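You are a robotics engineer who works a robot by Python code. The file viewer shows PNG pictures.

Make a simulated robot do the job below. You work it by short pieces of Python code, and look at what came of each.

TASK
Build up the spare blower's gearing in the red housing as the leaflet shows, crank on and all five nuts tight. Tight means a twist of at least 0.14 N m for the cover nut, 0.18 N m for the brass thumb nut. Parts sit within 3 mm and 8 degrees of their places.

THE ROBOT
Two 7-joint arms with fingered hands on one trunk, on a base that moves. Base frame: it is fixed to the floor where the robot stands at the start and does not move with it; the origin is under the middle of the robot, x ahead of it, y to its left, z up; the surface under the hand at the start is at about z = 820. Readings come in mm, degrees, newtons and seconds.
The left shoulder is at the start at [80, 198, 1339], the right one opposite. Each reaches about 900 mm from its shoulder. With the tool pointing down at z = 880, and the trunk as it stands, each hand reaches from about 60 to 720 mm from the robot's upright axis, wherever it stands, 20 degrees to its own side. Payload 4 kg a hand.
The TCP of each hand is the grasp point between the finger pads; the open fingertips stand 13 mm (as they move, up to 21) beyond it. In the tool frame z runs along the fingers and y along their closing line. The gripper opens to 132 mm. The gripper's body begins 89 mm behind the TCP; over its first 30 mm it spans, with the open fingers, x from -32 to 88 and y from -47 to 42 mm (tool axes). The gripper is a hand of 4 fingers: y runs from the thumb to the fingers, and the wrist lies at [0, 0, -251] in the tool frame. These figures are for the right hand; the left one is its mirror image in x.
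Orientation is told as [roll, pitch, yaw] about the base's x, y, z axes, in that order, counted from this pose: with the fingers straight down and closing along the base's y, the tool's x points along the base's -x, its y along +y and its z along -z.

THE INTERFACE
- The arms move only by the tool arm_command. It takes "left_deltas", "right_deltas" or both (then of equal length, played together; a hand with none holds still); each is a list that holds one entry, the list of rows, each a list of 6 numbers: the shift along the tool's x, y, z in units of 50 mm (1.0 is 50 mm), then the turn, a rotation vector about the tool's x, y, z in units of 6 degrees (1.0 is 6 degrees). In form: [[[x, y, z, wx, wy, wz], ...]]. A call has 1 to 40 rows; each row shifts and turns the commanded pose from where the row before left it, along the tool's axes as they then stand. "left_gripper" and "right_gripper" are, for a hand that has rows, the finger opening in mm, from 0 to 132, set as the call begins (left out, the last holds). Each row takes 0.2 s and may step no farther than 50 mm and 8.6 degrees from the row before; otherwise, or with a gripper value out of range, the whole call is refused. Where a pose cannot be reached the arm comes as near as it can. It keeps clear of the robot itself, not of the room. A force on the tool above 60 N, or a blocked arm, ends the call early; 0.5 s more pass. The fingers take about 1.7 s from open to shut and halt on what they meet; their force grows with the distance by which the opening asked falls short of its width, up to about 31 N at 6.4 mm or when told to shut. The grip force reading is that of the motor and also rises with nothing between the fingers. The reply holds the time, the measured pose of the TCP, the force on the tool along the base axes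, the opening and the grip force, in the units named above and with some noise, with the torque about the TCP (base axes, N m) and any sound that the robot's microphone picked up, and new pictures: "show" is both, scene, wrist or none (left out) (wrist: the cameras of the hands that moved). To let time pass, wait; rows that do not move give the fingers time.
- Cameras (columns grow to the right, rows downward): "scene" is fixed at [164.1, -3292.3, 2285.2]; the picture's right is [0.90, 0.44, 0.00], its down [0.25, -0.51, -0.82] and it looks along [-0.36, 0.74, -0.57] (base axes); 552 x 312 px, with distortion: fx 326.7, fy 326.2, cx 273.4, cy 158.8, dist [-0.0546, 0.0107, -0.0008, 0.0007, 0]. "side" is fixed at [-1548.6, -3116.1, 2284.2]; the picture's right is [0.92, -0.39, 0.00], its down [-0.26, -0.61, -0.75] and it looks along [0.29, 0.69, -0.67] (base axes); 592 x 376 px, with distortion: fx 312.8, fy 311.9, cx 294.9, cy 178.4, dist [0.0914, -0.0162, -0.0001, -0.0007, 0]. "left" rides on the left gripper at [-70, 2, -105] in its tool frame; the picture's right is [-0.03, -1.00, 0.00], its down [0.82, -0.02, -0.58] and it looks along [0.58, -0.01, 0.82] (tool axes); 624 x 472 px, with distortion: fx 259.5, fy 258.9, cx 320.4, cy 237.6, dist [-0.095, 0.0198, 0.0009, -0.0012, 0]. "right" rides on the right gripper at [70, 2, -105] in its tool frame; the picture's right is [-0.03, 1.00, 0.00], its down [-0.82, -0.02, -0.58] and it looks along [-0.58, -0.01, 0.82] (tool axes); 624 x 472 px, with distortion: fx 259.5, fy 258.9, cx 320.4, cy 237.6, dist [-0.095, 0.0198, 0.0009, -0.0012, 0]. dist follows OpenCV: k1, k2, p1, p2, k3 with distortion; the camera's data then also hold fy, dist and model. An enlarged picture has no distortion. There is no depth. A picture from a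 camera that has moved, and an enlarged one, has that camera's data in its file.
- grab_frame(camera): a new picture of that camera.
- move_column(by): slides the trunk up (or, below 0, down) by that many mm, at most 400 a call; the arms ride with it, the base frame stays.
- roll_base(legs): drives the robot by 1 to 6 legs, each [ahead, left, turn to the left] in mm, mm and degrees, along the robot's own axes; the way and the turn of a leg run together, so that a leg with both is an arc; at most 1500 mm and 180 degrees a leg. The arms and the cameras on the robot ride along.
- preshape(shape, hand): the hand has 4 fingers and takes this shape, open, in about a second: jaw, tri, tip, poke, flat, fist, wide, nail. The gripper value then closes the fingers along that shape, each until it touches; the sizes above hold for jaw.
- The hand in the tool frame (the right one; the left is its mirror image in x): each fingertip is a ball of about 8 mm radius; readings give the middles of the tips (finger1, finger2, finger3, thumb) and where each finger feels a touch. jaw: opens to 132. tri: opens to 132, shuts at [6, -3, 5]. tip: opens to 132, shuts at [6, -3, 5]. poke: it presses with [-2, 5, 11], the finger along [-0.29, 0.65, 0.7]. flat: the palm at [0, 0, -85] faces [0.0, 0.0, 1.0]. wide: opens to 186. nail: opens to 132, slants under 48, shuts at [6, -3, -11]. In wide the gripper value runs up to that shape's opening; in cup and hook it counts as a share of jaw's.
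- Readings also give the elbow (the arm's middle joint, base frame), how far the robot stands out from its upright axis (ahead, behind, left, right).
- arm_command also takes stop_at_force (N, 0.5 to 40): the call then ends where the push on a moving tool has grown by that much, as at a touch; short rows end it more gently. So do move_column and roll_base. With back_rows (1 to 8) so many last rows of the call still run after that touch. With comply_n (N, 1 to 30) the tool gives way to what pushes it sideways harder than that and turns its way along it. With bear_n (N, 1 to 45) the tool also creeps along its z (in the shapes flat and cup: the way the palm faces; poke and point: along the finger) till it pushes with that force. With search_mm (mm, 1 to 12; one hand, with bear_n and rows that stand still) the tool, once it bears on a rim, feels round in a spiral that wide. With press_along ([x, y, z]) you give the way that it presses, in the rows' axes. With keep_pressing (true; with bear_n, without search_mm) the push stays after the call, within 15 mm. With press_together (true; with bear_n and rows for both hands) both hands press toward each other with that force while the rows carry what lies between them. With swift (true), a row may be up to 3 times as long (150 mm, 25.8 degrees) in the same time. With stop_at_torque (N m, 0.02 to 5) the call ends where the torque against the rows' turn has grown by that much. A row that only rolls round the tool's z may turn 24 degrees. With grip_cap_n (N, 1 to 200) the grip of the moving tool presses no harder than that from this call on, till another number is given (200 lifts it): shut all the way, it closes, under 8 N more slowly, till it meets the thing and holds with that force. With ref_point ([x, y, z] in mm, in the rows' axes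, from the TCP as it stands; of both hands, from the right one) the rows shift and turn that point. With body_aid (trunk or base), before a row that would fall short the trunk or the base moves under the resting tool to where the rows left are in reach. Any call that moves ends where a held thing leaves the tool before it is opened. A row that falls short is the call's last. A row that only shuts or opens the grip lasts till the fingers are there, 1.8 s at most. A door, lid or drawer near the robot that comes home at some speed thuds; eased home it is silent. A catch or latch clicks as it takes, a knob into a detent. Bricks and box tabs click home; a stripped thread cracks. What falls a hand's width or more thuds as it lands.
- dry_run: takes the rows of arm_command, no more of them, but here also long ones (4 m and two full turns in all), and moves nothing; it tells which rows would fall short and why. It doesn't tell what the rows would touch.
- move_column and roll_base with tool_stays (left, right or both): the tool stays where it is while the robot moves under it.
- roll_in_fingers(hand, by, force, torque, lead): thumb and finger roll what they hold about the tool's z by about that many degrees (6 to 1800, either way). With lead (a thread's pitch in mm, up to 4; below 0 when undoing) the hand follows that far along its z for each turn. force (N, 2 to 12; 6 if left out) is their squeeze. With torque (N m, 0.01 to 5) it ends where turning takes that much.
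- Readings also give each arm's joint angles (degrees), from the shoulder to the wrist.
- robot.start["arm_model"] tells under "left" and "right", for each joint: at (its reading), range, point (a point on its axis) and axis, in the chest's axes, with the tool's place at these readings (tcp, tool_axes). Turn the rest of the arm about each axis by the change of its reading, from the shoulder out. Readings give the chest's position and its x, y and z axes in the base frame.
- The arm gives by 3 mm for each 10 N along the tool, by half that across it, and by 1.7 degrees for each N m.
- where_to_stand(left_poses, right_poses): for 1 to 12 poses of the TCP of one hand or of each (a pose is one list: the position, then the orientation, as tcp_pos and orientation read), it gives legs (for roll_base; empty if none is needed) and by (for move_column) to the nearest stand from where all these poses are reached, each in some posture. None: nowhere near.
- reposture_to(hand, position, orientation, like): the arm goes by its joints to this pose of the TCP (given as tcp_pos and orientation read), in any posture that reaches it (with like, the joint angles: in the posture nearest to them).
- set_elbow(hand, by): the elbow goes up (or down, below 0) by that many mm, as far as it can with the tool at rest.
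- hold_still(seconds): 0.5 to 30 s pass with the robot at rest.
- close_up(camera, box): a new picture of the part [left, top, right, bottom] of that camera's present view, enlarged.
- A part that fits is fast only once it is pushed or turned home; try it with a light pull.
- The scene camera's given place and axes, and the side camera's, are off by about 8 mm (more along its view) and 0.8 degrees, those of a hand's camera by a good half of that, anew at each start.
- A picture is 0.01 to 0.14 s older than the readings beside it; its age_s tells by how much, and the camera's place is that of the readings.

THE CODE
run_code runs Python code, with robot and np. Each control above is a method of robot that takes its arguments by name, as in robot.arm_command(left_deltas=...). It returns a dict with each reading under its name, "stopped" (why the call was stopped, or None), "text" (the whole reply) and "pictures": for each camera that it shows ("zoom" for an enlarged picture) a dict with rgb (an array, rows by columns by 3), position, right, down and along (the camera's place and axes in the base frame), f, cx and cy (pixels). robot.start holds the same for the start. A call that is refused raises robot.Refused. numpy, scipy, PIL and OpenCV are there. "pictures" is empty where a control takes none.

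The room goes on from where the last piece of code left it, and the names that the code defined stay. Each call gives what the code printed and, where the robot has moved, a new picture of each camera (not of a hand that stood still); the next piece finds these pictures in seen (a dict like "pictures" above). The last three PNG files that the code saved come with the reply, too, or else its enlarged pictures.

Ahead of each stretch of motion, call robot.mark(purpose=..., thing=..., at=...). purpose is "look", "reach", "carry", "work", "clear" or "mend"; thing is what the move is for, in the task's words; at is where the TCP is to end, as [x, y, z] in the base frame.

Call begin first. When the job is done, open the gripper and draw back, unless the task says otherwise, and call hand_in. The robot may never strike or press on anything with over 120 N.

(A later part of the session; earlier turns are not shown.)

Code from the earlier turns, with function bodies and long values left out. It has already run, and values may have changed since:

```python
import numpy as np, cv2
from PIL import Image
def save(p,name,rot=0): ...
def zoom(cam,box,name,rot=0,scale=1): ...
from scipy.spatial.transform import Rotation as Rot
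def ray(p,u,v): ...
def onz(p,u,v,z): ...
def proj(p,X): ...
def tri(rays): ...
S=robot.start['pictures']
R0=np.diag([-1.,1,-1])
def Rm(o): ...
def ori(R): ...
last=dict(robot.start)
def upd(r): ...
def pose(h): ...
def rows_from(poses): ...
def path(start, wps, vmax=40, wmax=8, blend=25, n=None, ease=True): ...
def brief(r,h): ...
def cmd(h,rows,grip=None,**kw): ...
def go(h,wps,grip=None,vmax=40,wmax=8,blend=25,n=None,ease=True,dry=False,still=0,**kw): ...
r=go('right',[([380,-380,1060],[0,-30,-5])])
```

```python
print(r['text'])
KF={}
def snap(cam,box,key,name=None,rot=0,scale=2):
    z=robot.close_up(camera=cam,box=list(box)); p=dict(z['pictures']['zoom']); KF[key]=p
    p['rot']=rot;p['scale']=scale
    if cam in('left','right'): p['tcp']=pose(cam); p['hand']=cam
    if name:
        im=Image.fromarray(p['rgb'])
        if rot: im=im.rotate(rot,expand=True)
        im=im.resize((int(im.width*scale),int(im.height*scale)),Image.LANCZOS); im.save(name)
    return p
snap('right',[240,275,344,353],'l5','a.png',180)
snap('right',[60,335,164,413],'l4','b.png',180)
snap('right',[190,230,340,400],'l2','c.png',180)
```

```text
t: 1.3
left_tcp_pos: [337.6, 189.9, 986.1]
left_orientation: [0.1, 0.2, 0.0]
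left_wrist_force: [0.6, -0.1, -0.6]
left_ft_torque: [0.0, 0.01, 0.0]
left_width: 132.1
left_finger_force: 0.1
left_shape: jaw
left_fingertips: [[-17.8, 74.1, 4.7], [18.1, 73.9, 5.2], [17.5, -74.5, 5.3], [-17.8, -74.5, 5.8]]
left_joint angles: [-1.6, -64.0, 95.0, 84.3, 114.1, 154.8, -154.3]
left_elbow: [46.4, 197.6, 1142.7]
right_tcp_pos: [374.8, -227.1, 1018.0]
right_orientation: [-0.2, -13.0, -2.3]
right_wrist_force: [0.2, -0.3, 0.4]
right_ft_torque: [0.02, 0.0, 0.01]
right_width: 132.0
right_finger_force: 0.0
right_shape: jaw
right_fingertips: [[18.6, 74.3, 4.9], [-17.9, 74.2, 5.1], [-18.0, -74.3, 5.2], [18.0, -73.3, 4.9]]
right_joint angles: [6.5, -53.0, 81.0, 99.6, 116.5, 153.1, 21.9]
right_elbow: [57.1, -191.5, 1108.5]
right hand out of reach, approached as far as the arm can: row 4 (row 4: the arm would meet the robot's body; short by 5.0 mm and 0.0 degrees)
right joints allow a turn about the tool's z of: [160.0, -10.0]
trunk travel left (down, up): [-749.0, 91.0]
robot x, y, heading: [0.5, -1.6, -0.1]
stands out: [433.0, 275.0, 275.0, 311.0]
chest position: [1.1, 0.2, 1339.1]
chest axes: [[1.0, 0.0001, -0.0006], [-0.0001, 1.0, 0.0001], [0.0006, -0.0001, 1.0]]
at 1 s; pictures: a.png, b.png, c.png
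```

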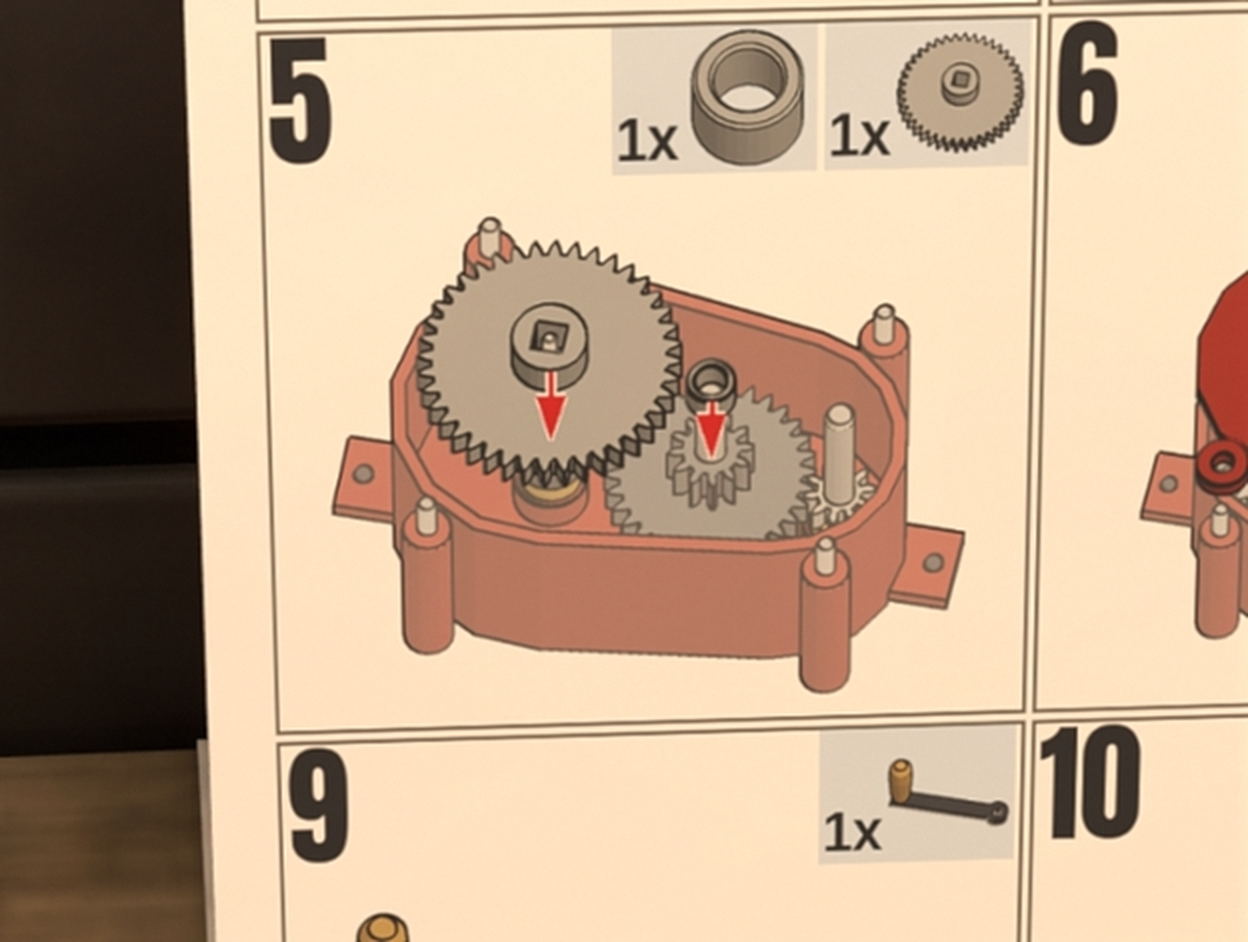

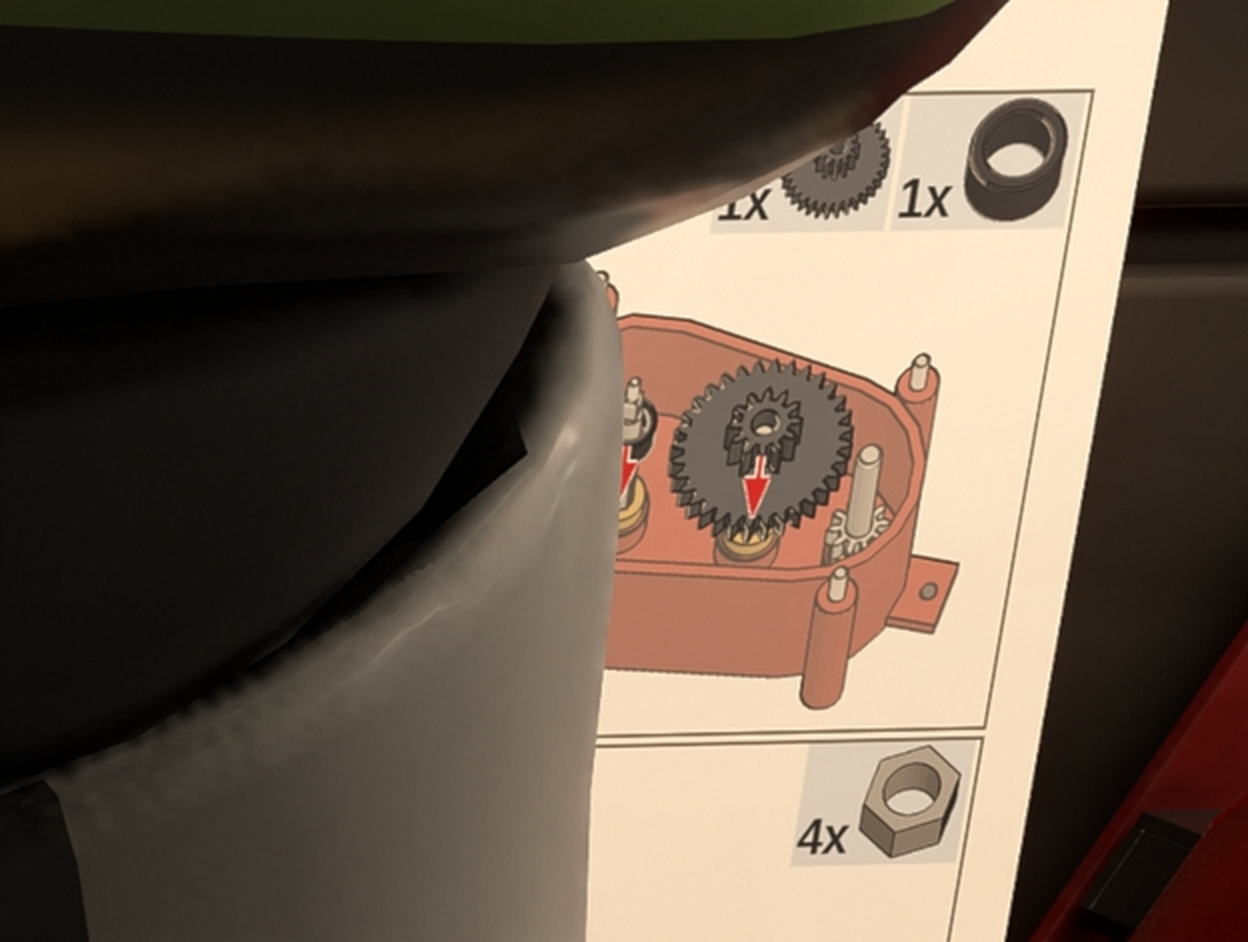

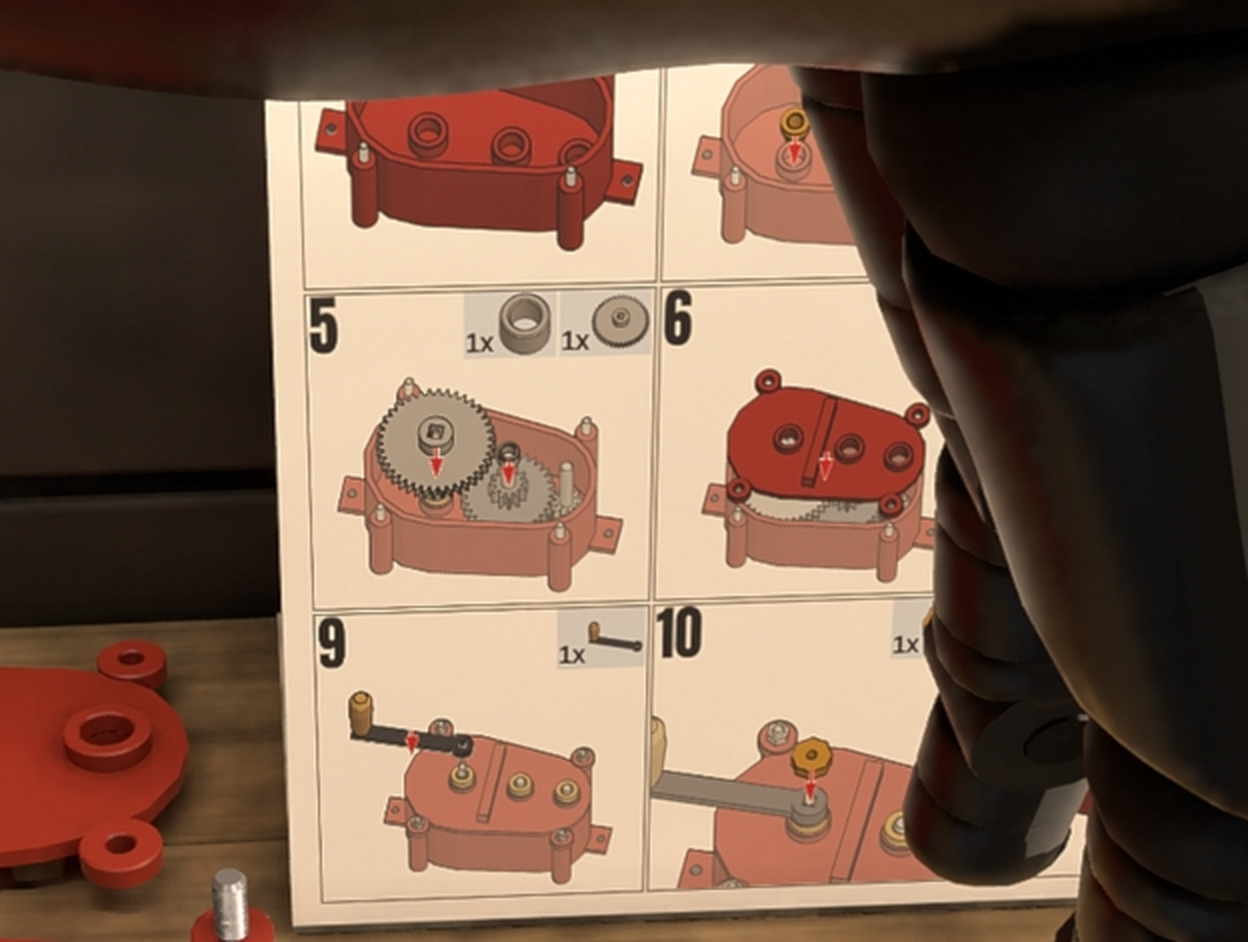

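```python
def oldkf(cam,box,key,rot,scale=2):
    p=dict(robot.close_up(camera=cam,box=list(box))['pictures']['zoom'])
    for k in('position','right','down','along'): p[k]=S[cam][k]
    p['rot']=rot;p['scale']=scale;p['hand']=cam;p['tcp']=(np.array(robot.start[cam+'_tcp_pos']),Rm(robot.start[cam+'_orientation']));KF[key]=p
oldkf('right',[180,140,430,370],'h0',180);oldkf('right',[440,120,624,370],'p0',180);oldkf('right',[20,130,200,290],'n0',180);oldkf('left',[130,0,480,140],'L0',0)
def uv(key,x,y):
    p=KF[key];H,W=p['rgb'].shape[:2];s=p['scale']
    u=(x+.5)/s-.5;v=(y+.5)/s-.5
    if p['rot']==180: u=W-1-u;v=H-1-v
    elif p['rot']==90: u,v=W-1-v,u
    elif p['rot'] in(270,-90): u,v=v,H-1-u
    return u,v
def xy(key,X):
    p=KF[key];H,W=p['rgb'].shape[:2];s=p['scale']
    q=np.atleast_2d(proj(p,X));u,v=q[:,0],q[:,1]
    if p['rot']==180: u=W-1-u;v=H-1-v
    elif p['rot']==90: u,v=v,W-1-u
    elif p['rot'] in(270,-90): u,v=H-1-v,u
    return np.stack([(u+.5)*s-.5,(v+.5)*s-.5],1).squeeze()
def kray(key,x,y): return ray(KF[key],*uv(key,x,y))
def kz(key,x,y,z): return onz(KF[key],*uv(key,x,y),z)
def T(*obs): return tri([kray(*o) for o in obs])
snap('right',[295,90,530,300],'h1','a.png',180)
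snap('right',[130,85,300,235],'n1','b.png',180)
snap('right',[500,70,624,320],'p1','c.png',180)
```

```text
at 1 s; pictures: a.png, b.png, c.png
```

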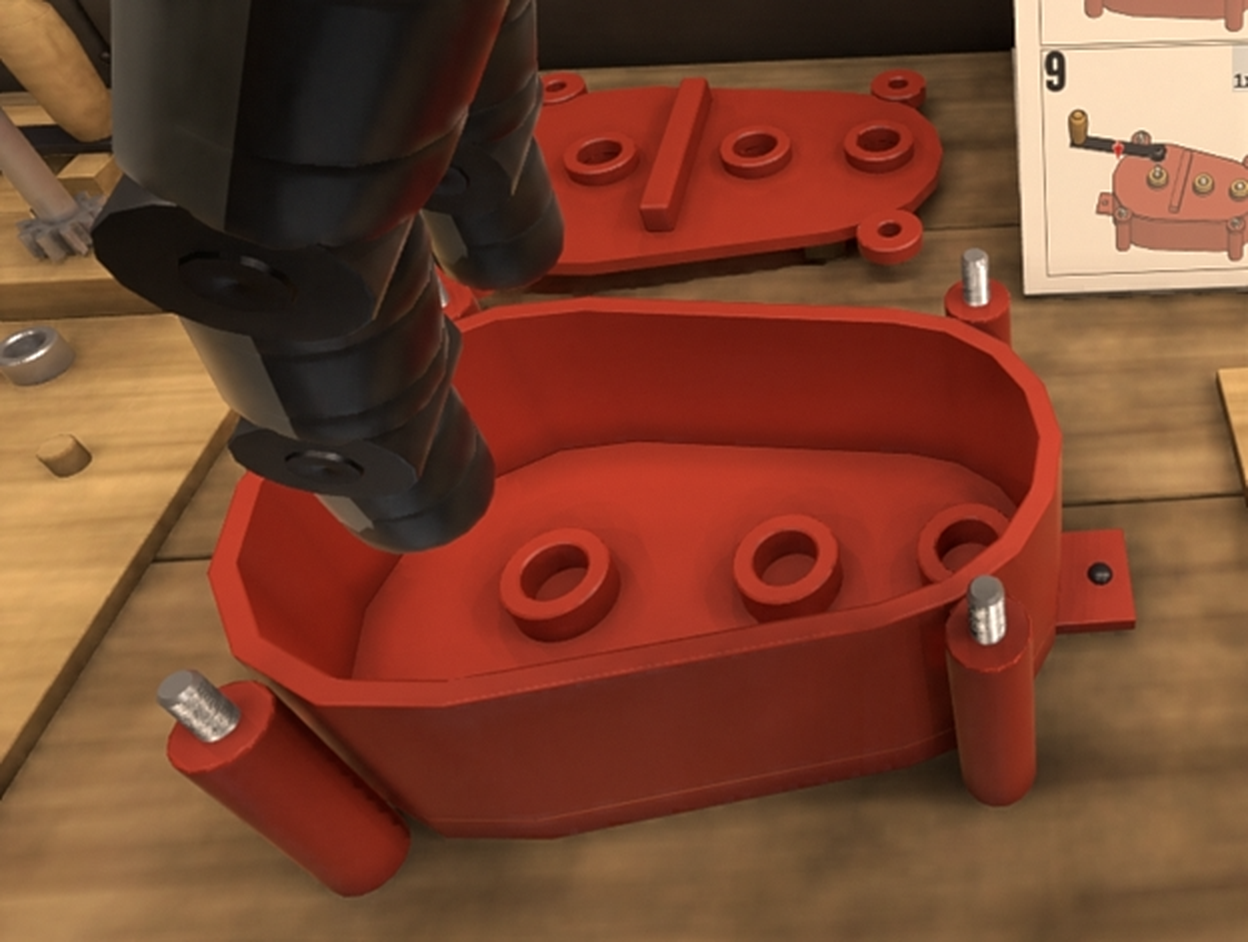

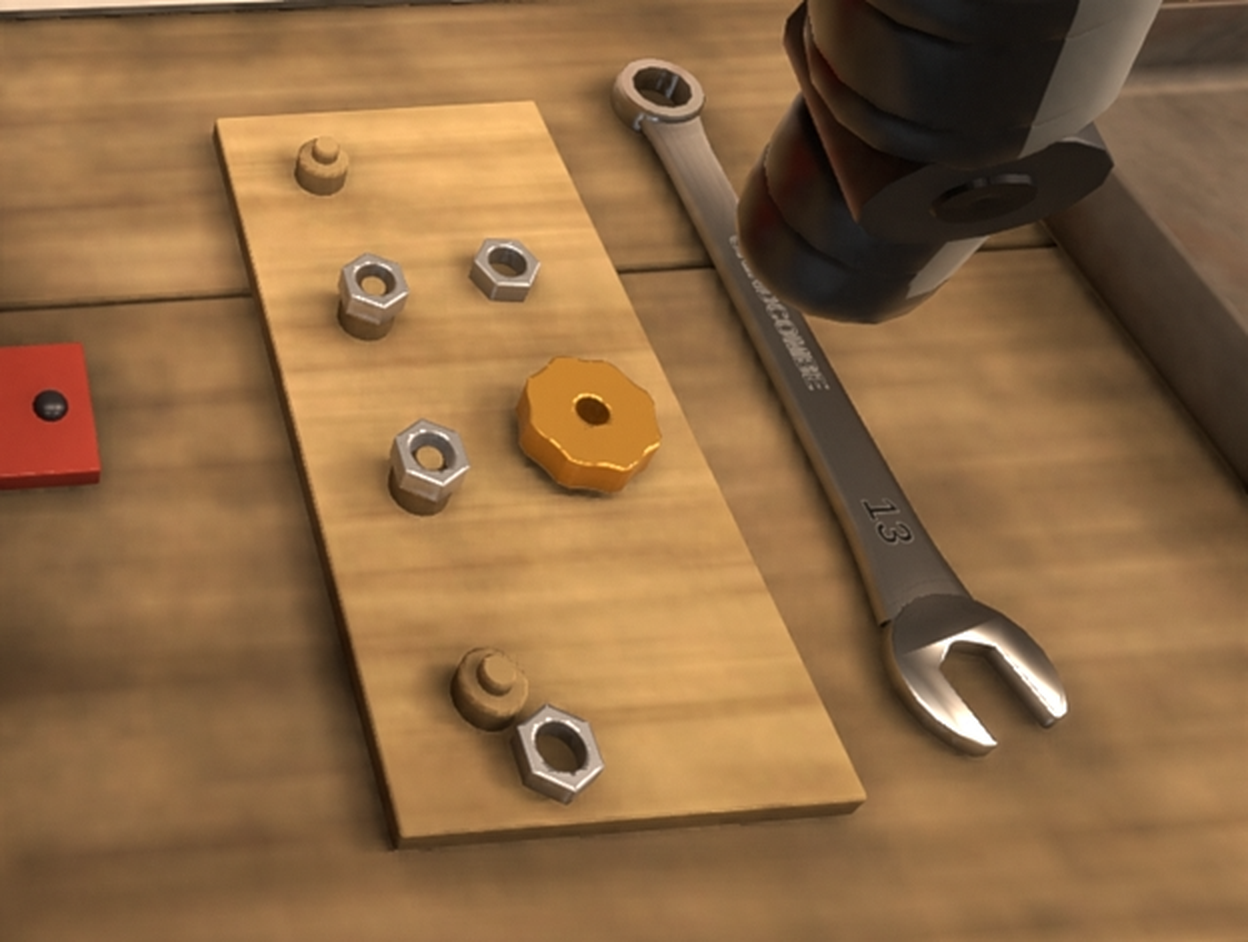

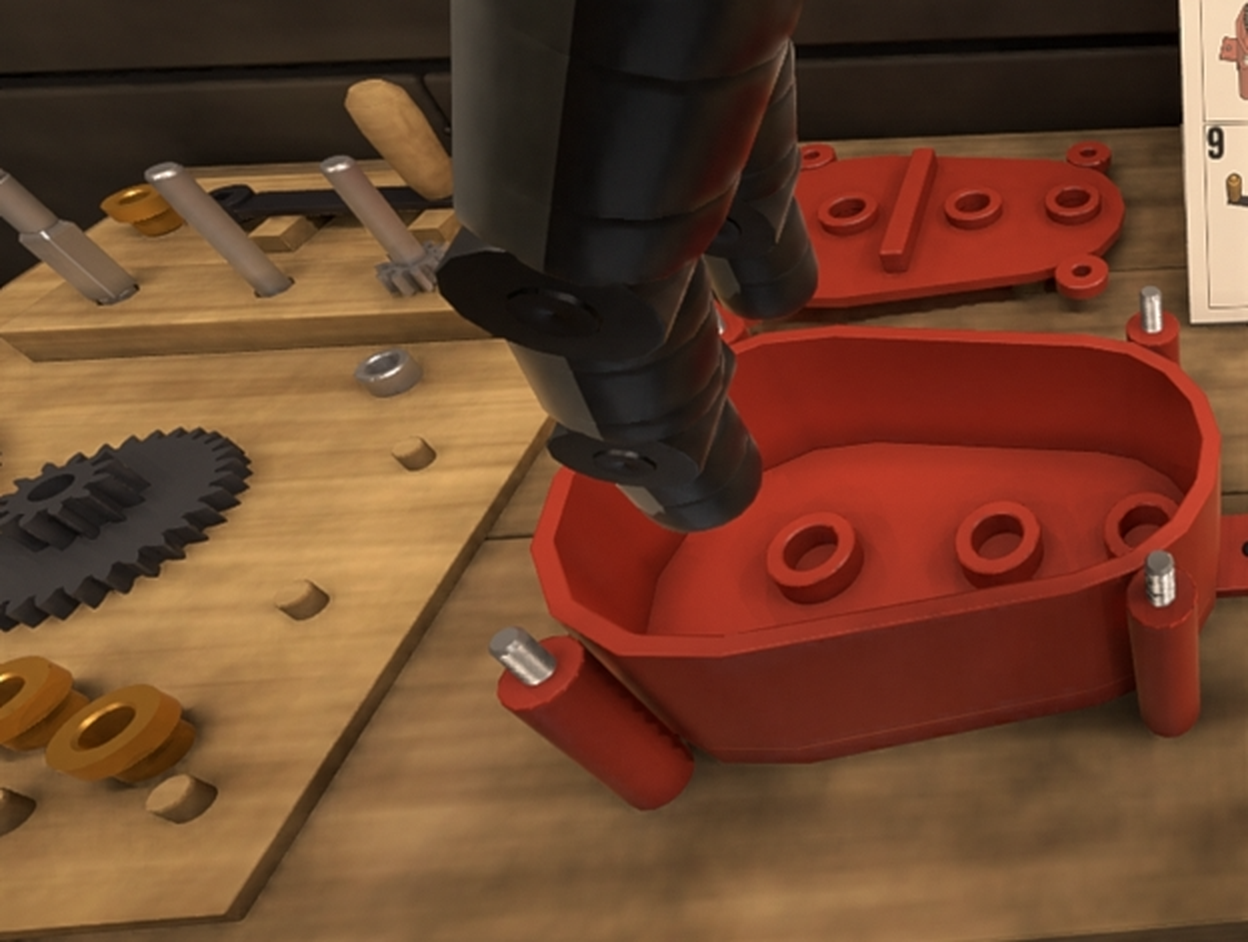

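```python
OBS={
'boss1':[('h0',487,598),('h1',555,572)],
'boss2':[('h0',707,591),('h1',786,559)],
'studNL':[('h0',286,703),('h1',178,688)],
'studNR':[('h0',1046,640),('h1',986,589)],
'studFR':[('h0',926,296),('h1',974,257)],
'cov1':[('h0',406,170),('h1',599,152)],
'cov2':[('h0',566,168),('h1',756,146)],
'cov3':[('h0',693,165),('h1',879,138)],
'earNR':[('h0',724,263),('h1',890,229)],
'earFR':[('h0',693,103),('h1',898,84)],
'earFL':[('h0',333,97),('h1',559,85)],
'thumb':[('n0',550,426),('n1',592,408)],
'nut1':[('n0',545,722),('n1',560,746)],
'peg1':[('n0',489,659),('n1',498,668)],
'nbNR':[('n0',816,775),('n1',865,796)],
'nbNL':[('n0',394,792),('n1',400,837)],
'cgear':[('p0',361,455),('p1',52,487)],
'bushA':[('p0',513,689),('p1',106,724),('L0',1052,299)],
'bushB':[('p0',393,657),('L0',892,232)],
'bushC':[('p0',30,752),('L0',518,359)],
'pegA':[('p0',590,753),('p1',167,797),('L0',1100,373)],
'pegB':[('p0',416,760),('L0',909,368)],
'pegC':[('p0',243,763),('L0',718,362)],
'pegD':[('p1',294,598),('L0',1150,37)],
'shaft2':[('p0',378,113),('p1',162,172)],
'bushD':[('p0',301,146),('p1',123,199)],
'pbNR':[('p0',674,860),('p1',229,917),('L0',1157,489)],
'rimL':[('h0',226,516),('h1',207,574)],
}
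for k,o in OBS.items(): print(k,*T(*o))
```

```text
boss1 [461.6  -91.48 841.05] [0.13, 0.13]
boss2 [ 462.89 -156.41  839.57] [0.46, 0.46]
studNL [396.95 -55.13 905.28] [0.15, 0.15]
studNR [ 408.82 -215.53  903.77] [0.26, 0.26]
studFR [ 516.23 -214.76  904.95] [0.06, 0.06]
cov1 [664.14 -56.06 844.99] [0.21, 0.21]
cov2 [ 667.04 -120.91  842.78] [0.2, 0.2]
cov3 [ 669.05 -173.23  842.41] [0.24, 0.24]
earNR [ 612.89 -179.84  837.73] [0.0, 0.0]
earFR [ 720.59 -179.03  837.78] [0.26, 0.26]
earFL [734.75 -17.61 835.14] [0.17, 0.17]
thumb [ 445.53 -357.39  836.36] [0.07, 0.07]
nut1 [ 384.23 -330.55  828.33] [0.05, 0.05]
peg1 [ 396.01 -322.26  832.82] [0.46, 0.46]
nbNR [ 374.69 -383.94  821.69] [0.06, 0.06]
nbNL [ 373.64 -300.09  821.47] [0.0, 0.0]
cgear [499.53 186.94 850.53] [0.28, 0.28]
bushA [410.76 100.27 844.45] [1.51, 1.31, 2.81]
bushB [421.96 142.26 844.38] [1.95, 1.95]
bushC [394.31 233.07 844.4 ] [2.25, 2.25]
pegA [394.3   78.28 832.35] [1.91, 0.45, 2.29]
pegB [393.66 130.24 832.1 ] [1.76, 1.76]
pegC [393.87 181.72 832.69] [1.85, 1.85]
pegD [457.99  87.83 831.6 ] [1.22, 1.22]
shaft2 [616.01 195.2  910.32] [0.34, 0.34]
bushD [675.87 300.19 860.07] [0.23, 0.23]
pbNR [364.8   47.41 822.52] [1.77, 0.97, 2.59]
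rimL [438.84 -35.78 898.54] [9.23, 9.23]
at 1 s; pictures: none, as the robot has not moved
```

```python
def go(h,wps,grip=None,vmax=40,wmax=8,blend=25,n=None,ease=True,dry=False,still=0,check=True,**kw):
    rows=rows_from(path(pose(h),wps,vmax,wmax,blend,n,ease))+[[0.]*6]*still
    if dry or check:
        r=robot.dry_run(**{h+'_deltas':[rows]})
        if dry: print(len(rows),'rows;',r['text']); return r
        if 'fall short' in r['text'] and 'would fall short' in r['text']:
            print(r['text']); raise RuntimeError('would fall short')
    return cmd(h,rows,grip,**kw)
go('left',[([412,130,930],[0,0,90]),([411,100,845],None),([411,100,930],None),([462,-91,930],None),([464,-208,930],None),([464,-208,850],None)],dry=True)
go('left',[([412,130,930],[0,0,90]),([411,100,930],[0,0,179]),([462,-91,930],None),([464,-208,930],None),([464,-208,850],None)],dry=True)
for P,o in [([730,300,845],90),([730,300,845],180),([730,80,845],90),([730,80,845],180),([616,270,900],90),([700,200,845],180)]:
    w=robot.where_to_stand(left_poses=[P+[0,0,o]]); print(P,o,w['text'])
robot.mark(purpose='reach',thing='first brass bush',at=[411,100,842])
r=upd(robot.preshape(shape='tip',hand='left')); print(r['text'])
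```

```text
27 rows; every row is in reach
left fingertips at the last pose, as now bent (base frame): [[391.0, -190.0, 847.0], [391.0, -226.0, 847.0], [539.0, -226.0, 847.0], [539.0, -190.0, 847.0]]
34 rows; left hand would fall short: row 33 (row 33: the arm would meet the other arm; short by 6.0 mm and 0.0 degrees; another posture of the arm reaches the last pose; with body_aid the robot looks for a place from which the rows are in reach)
left fingertips at the last pose, as now bent (base frame): [[446.0, -281.0, 848.0], [482.0, -281.0, 848.0], [484.0, -133.0, 848.0], [448.0, -133.0, 847.0]]
[730, 300, 845] 90 legs: [[225.0, 0.0, 0.0]]
by: 0.0
[730, 300, 845] 180 legs: [[225.0, 0.0, 0.0]]
by: 0.0
[730, 80, 845] 90 legs: [[225.0, 0.0, 0.0]]
by: 0.0
[730, 80, 845] 180 legs: [[225.0, 0.0, 0.0]]
by: 0.0
[616, 270, 900] 90 legs: [[75.0, 0.0, 0.0]]
by: 0.0
[700, 200, 845] 180 legs: [[150.0, 0.0, 0.0]]
by: -100.0
t: 2.2
left_tcp_pos: [337.7, 190.0, 986.1]
left_orientation: [0.1, 0.2, 0.0]
left_wrist_force: [-0.4, -0.1, -0.9]
left_ft_torque: [0.04, -0.01, 0.03]
left_width: 132.1
left_finger_force: 0.2
left_shape: tip
left_fingertips: [[-17.8, 74.1, 4.7], [18.1, 73.9, 5.2], [17.5, -74.5, 5.3], [-17.8, -74.5, 5.8]]
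left_joint angles: [-1.6, -64.0, 95.0, 84.3, 114.1, 154.8, -154.3]
left_elbow: [46.4, 197.6, 1142.7]
right_tcp_pos: [375.3, -226.7, 1017.6]
right_orientation: [-0.3, -12.8, -2.1]
right_wrist_force: [1.0, 0.2, 0.5]
right_ft_torque: [0.03, 0.01, -0.01]
right_width: 132.0
right_finger_force: 0.0
right_shape: jaw
right_fingertips: [[18.6, 74.3, 4.9], [-17.9, 74.2, 5.1], [-18.0, -74.3, 5.2], [18.0, -73.3, 4.9]]
right_joint angles: [6.1, -52.9, 81.0, 99.3, 116.2, 153.1, 22.1]
right_elbow: [57.1, -191.5, 1108.5]
trunk travel left (down, up): [-749.0, 91.0]
robot x, y, heading: [0.5, -1.6, -0.1]
stands out: [433.0, 275.0, 275.0, 311.0]
chest position: [1.2, 0.4, 1339.0]
chest axes: [[1.0, 0.0, -0.0006], [0.0, 1.0, 0.0], [0.0006, 0.0, 1.0]]
at 2 s; pictures: scene, side
```

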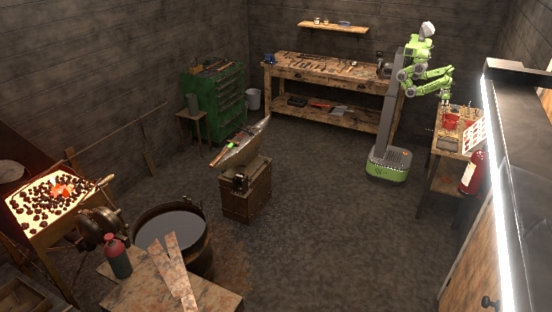

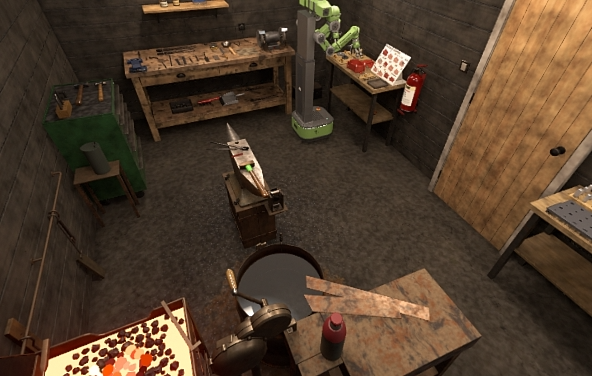

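```python
from scipy.optimize import least_squares
AM=robot.start['arm_model']
def fk(h,q,chest=None):
    m=AM[h];R=np.eye(3);t=np.zeros(3);pts=[]
    for i in range(7):
        a=np.array(m['axis'][i]);a=a/np.linalg.norm(a);p=np.array(m['point'][i])
        pts.append(R@p+t)
        Ri=Rot.from_rotvec(a*np.radians(q[i]-m['at'][i])).as_matrix()
        t=t+R@(p-Ri@p);R=R@Ri
    c=np.array(chest if chest is not None else last['chest position'])
    return R@np.array(m['tcp'])+t+c,R@np.array(m['tool_axes']).T,np.array(pts)+c
def ik(h,p,R,q0,chest=None):
    rg=np.array(AM[h]['range']);q0=np.clip(np.array(q0,float),rg[:,0]+.01,rg[:,1]-.01)
    def f(q):
        a,b,_=fk(h,q,chest);return np.r_[a-p,np.degrees(Rot.from_matrix(b.T@R).as_rotvec())*3,(q-q0)*0.003]
    s=least_squares(f,q0,bounds=(rg[:,0],rg[:,1]));return s.x,np.linalg.norm(s.fun[:6])
print(fk('right',last['right_joint angles'])[0],last['right_tcp_pos'])
print('bushD',kz('p0',301,146,844),kz('p1',123,199,844),'bushF',kz('p0',115,305,844))
print('crank hub',kz('p1',232,192,845),'knob top',kz('p1',370,88,905),'sh1',kz('p0',133,64,935),'sh3',kz('p1',336,161,910),'spacer',kz('p1',382,364,834),'big',kz('p0',48,456,850))
# fixed cameras, corrected on known points
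def oldfix(cam,box,key,scale):
    snap(cam,box,key,None,0,scale)
oldfix('side',[325,45,385,85],'sd',2);oldfix('scene',[436,98,486,135],'sc',2)
known={'sd':[((465,277),[396.95,-55.13,905.28]),((621,374),[408.82,-215.53,903.77]),((781,346),[516.23,-214.76,904.95]),((631,114),[616,195.2-75,910]),((349,283),[410.76,100.27,844.45]),((223,210),[394.3,233,844.4]),((837,312),[664.1,-56,843]),((897,350),[667,-121,843]),((789,571),[445.5,-357.4,836.4]),((891,286),[734.7,-17.6,836])],
'sc':[((266,241),[396.95,-55.13,905.28]),((270,360),[408.82,-215.53,903.77]),((488,400),[516.23,-214.76,904.95]),((350,384),[461.6,-91.5,841]),((694,132),[616,195.2,910.3]),((277,232),[410.76,100.27,844.45]),((293,598),[445.5,-357.4,836.4])]}
for key in known:
    ks=[k for k in known[key] if abs(k[1][1]-120.2)>.01]
    p=KF[key];base={k:np.array(p[k],float) for k in('position','right','down','along')}
    def setp(x):
        Rr=Rot.from_rotvec(x[:3]*1e-3).as_matrix()
        for k in('right','down','along'): p[k]=Rr@base[k]
        p['position']=base['position']+x[3:]
    def f(x):
        setp(x);return np.r_[np.concatenate([xy(key,X)-np.array(u) for u,X in ks]),x[3:]/10]
    s=least_squares(f,np.zeros(6));setp(s.x);print(key,s.x,s.fun)
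for n,o in dict(bushE=[('sd',730,222),('sc',779,325)],sh3=[('sd',631,114),('sc',704,181)],knob=[('sd',708,78),('sc',852,183)],big=[('sd',324,144),('sc',454,120)],sp=[('sd',553,245),('sc',569,279)],studFL=[('sd',651,247),('sc',514,283)]).items(): print(n,*T(*o))
print('D',kz('sc',816,175,844),'F',kz('sc',602,128,844),T(('sc',816,175),('p0',301,146)),T(('sc',602,128),('p0',115,305)),T(('sc',712,58),('p0',133,64)))
```

```text
[ 375.2  -226.13 1018.36] [375.3, -226.7, 1017.6]
bushD [702.05 328.74 844.  ] [700.92 333.63 844.  ] bushF [588.4  340.53 844.  ]
crank hub [702.09 278.12 845.  ] knob top [696.28 165.54 905.  ] sh1 [607.13 255.24 935.  ] sh3 [619.52 127.94 910.  ] spacer [573.53 127.66 834.  ] big [502.78 298.81 850.  ]
sd [  0.71  -0.79   4.45   3.53 -12.64   8.93] [-0.   -0.61  0.55  0.58 -0.51 -2.03 -0.95 -1.44  0.41  1.06 -3.65  1.27 -1.54  1.02  1.65  0.89  4.03 -0.72  0.35 -1.26  0.89]
sc [ 1.87  6.75 11.27 24.14 -8.45 13.1 ] [-0.93 -3.    1.19  1.31 -0.87 -0.97  1.5   3.45  0.47  1.16 -2.11 -1.6   0.71 -0.37  2.41 -0.85  1.31]
bushE [679.2   89.21 846.57] [0.04, 0.04]
sh3 [621.39 129.06 908.86] [0.07, 0.07]
knob [698.45 163.36 909.15] [0.1, 0.1]
big [500.38 295.37 852.14] [1.02, 1.02]
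sp [571.72 123.12 836.54] [0.63, 0.63]
studFL [526.34 -53.5  904.01] [0.4, 0.4]
D [702.91 328.51 844.  ] F [585.11 345.68 844.  ] (array([703.1 , 329.89, 843.39]), [0.05, 0.05]) (array([583.64, 332.99, 848.63]), [0.41, 0.41]) (array([620.05, 270.71, 928.44]), [0.15, 0.15])
at 2 s; pictures: 037_zoom.png, 038_zoom.png
```

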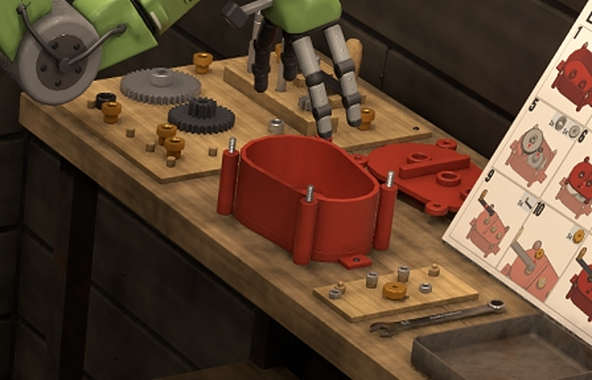

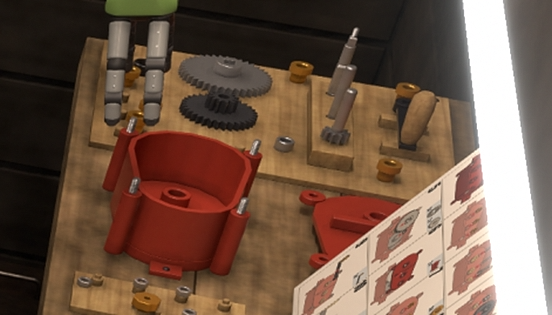

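```python
ql=last['left_joint angles'];qr=last['right_joint angles']
tl={'bushC':[394,233,845],'bushA':[411,100,845],'bushAhi':[411,100,960],'bushD':[703,330,845],'bushE':[679,89,845],'sh1':[620,270,900],'sh1hi':[620,270,980],'crank':[702,240,845],'boss3':[464,-208,850],'boss3hi':[464,-208,1000],'boss1hi':[462,-91,1000]}
tr={'cover':[666,-90,850],'coverhi':[600,-90,960],'nut':[384,-330,835],'stud':[397,-55,910],'stud2':[526,-53,910]}
for dx,dz in [(0,0),(0,-50),(0,-100),(0,-150),(50,0),(50,-50),(50,-100),(100,0)]:
    c=[1+dx,0,1339+dz];s=''
    for k,p in tl.items():
        q,e=ik('left',np.array(p,float),Rm([0,0,110]),[0,-40,80,70,114,150,-40],c); s+=f' {k}:{e:.0f}'
    for k,p in tr.items():
        q,e=ik('right',np.array(p,float),Rm([0,0,0]),qr,c); s+=f' {k}:{e:.0f}'
    print(dx,dz,s)
for P in ([703,330,845],[679,89,845],[620,270,900],[702,240,845]):
    print(P,go('left',[([450,200,950],[0,0,110]),(P,None)],dry=True)['text'][:0])
zoom('side',[280,60,400,160],'a.png',scale=2)
```

```text
0 0  bushC:0 bushA:0 bushAhi:0 bushD:21 bushE:5 sh1:0 sh1hi:0 crank:13 boss3:0 boss3hi:0 boss1hi:0 cover:0 coverhi:0 nut:0 stud:0 stud2:0
0 -50  bushC:0 bushA:0 bushAhi:2 bushD:11 bushE:0 sh1:0 sh1hi:0 crank:3 boss3:0 boss3hi:0 boss1hi:0 cover:0 coverhi:0 nut:0 stud:0 stud2:0
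0 -100  bushC:0 bushA:0 bushAhi:29 bushD:3 bushE:0 sh1:0 sh1hi:0 crank:0 boss3:0 boss3hi:0 boss1hi:0 cover:0 coverhi:0 nut:0 stud:1 stud2:0
0 -150  bushC:0 bushA:0 bushAhi:54 bushD:0 bushE:0 sh1:0 sh1hi:0 crank:0 boss3:0 boss3hi:0 boss1hi:3 cover:0 coverhi:0 nut:0 stud:29 stud2:0
50 0  bushC:0 bushA:0 bushAhi:0 bushD:0 bushE:0 sh1:0 sh1hi:0 crank:0 boss3:0 boss3hi:0 boss1hi:0 cover:0 coverhi:0 nut:0 stud:0 stud2:0
50 -50  bushC:0 bushA:0 bushAhi:6 bushD:0 bushE:0 sh1:0 sh1hi:0 crank:0 boss3:0 boss3hi:0 boss1hi:0 cover:0 coverhi:0 nut:0 stud:0 stud2:0
50 -100  bushC:0 bushA:0 bushAhi:31 bushD:0 bushE:0 sh1:0 sh1hi:0 crank:0 boss3:0 boss3hi:0 boss1hi:18 cover:0 coverhi:0 nut:0 stud:6 stud2:0
100 0  bushC:0 bushA:0 bushAhi:0 bushD:0 bushE:0 sh1:0 sh1hi:0 crank:0 boss3:0 boss3hi:0 boss1hi:0 cover:0 coverhi:0 nut:0 stud:0 stud2:0
23 rows; left hand would fall short: row 22, 23 (row 22: the arm is stretched; short by 21.0 mm and 0.0 degrees; the last pose is in reach with the trunk moved by -150.0 mm; with body_aid the robot looks for a place from which the rows are in reach)
left fingertips at the last pose, as now bent (base frame): [[628.0, 322.0, 842.0], [640.0, 288.0, 842.0], [779.0, 339.0, 842.0], [767.0, 373.0, 842.0]]
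[703, 330, 845] 
23 rows; left hand would fall short: row 23 (row 23: the arm is stretched; short by 6.0 mm and 0.0 degrees; the last pose is in reach with the trunk moved by -50.0 mm; with body_aid the robot looks for a place from which the rows are in reach)
left fingertips at the last pose, as now bent (base frame): [[603.0, 81.0, 842.0], [616.0, 47.0, 842.0], [755.0, 97.0, 843.0], [743.0, 131.0, 843.0]]
[679, 89, 845] 
21 rows; every row is in reach
left fingertips at the last pose, as now bent (base frame): [[544.0, 262.0, 896.0], [557.0, 228.0, 896.0], [696.0, 279.0, 897.0], [684.0, 312.0, 897.0]]
[620, 270, 900] 
23 rows; left hand would fall short: row 22, 23 (row 22: the arm is stretched; short by 7.0 mm and 0.0 degrees; the last pose is in reach with the trunk moved by -100.0 mm; with body_aid the robot looks for a place from which the rows are in reach)
left fingertips at the last pose, as now bent (base frame): [[627.0, 232.0, 842.0], [639.0, 198.0, 842.0], [778.0, 249.0, 843.0], [766.0, 283.0, 843.0]]
[702, 240, 845]
at 2 s; pictures: scene, side, a.png
```

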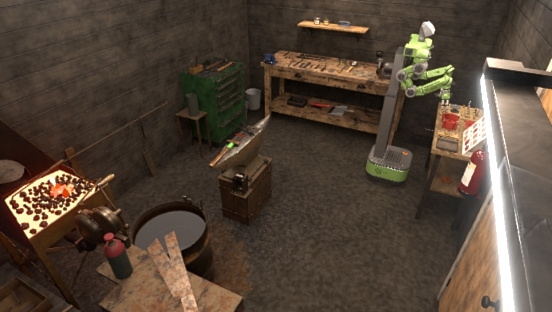

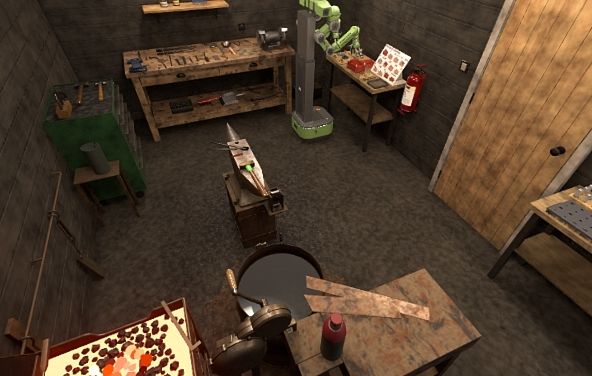

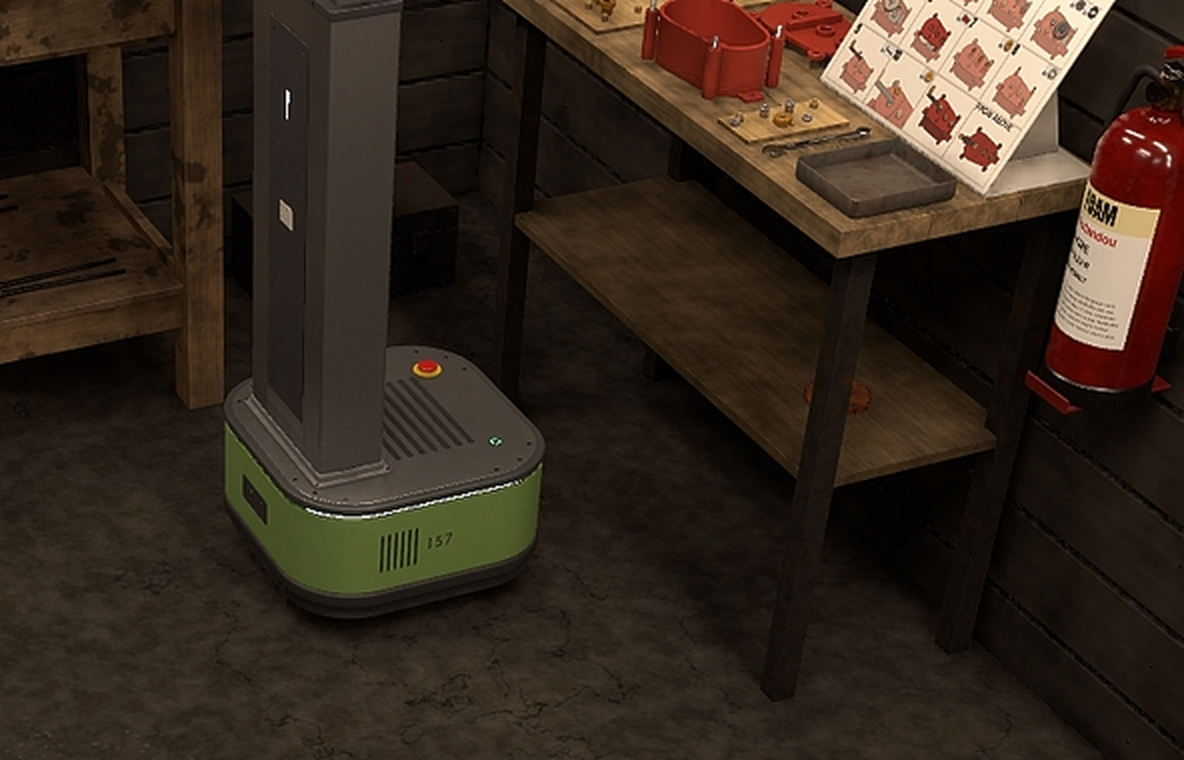

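```python
robot.mark(purpose='reach',thing='first brass bush',at=[411,100,842])
r=upd(robot.roll_base(legs=[[55,0,0]])); brief(r,'left'); print(r['robot x, y, heading'],r['chest position'],r['right_tcp_pos'])
go('right',[([450,-400,1000],[0,-15,90])],dry=True)
go('left',[([411,120,930],[0,0,90])],dry=True)
snap('right',[295,60,530,270],'h2','a.png',180)
snap('left',[130,0,500,280],'L1','b.png',0)
```

```text
t 3.8 stop: None | left [397.3, 190.9, 985.6] [0.0, 0.2, 0.1] F [0.2, -0.7, -0.1] T [0.02, 0.02, 0.02] w 132.1 gf 0.1
[55.6, -0.3, -0.2] [59.9, 0.6, 1339.5] [435.0, -228.3, 1016.3]
14 rows; right hand would fall short: row 1, 2, 3, 4, 5, 6, 7, 8, 9, 10, 11, 12, 13, 14 (row 1: the arm would meet the robot's body; short by 6.0 mm and 3.0 degrees; the last pose is in reach with the trunk moved by 50.0 mm; with body_aid the robot looks for a place from which the rows are in reach)
right fingertips at the last pose, as now bent (base frame): [[372.0, -414.0, 993.0], [372.0, -380.0, 1002.0], [520.0, -380.0, 1003.0], [520.0, -415.0, 993.0]]
13 rows; every row is in reach
left fingertips at the last pose, as now bent (base frame): [[333.0, 138.0, 927.0], [333.0, 102.0, 927.0], [481.0, 102.0, 927.0], [481.0, 138.0, 927.0]]
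at 4 s; pictures: scene, right, left, side, a.png, b.png
```

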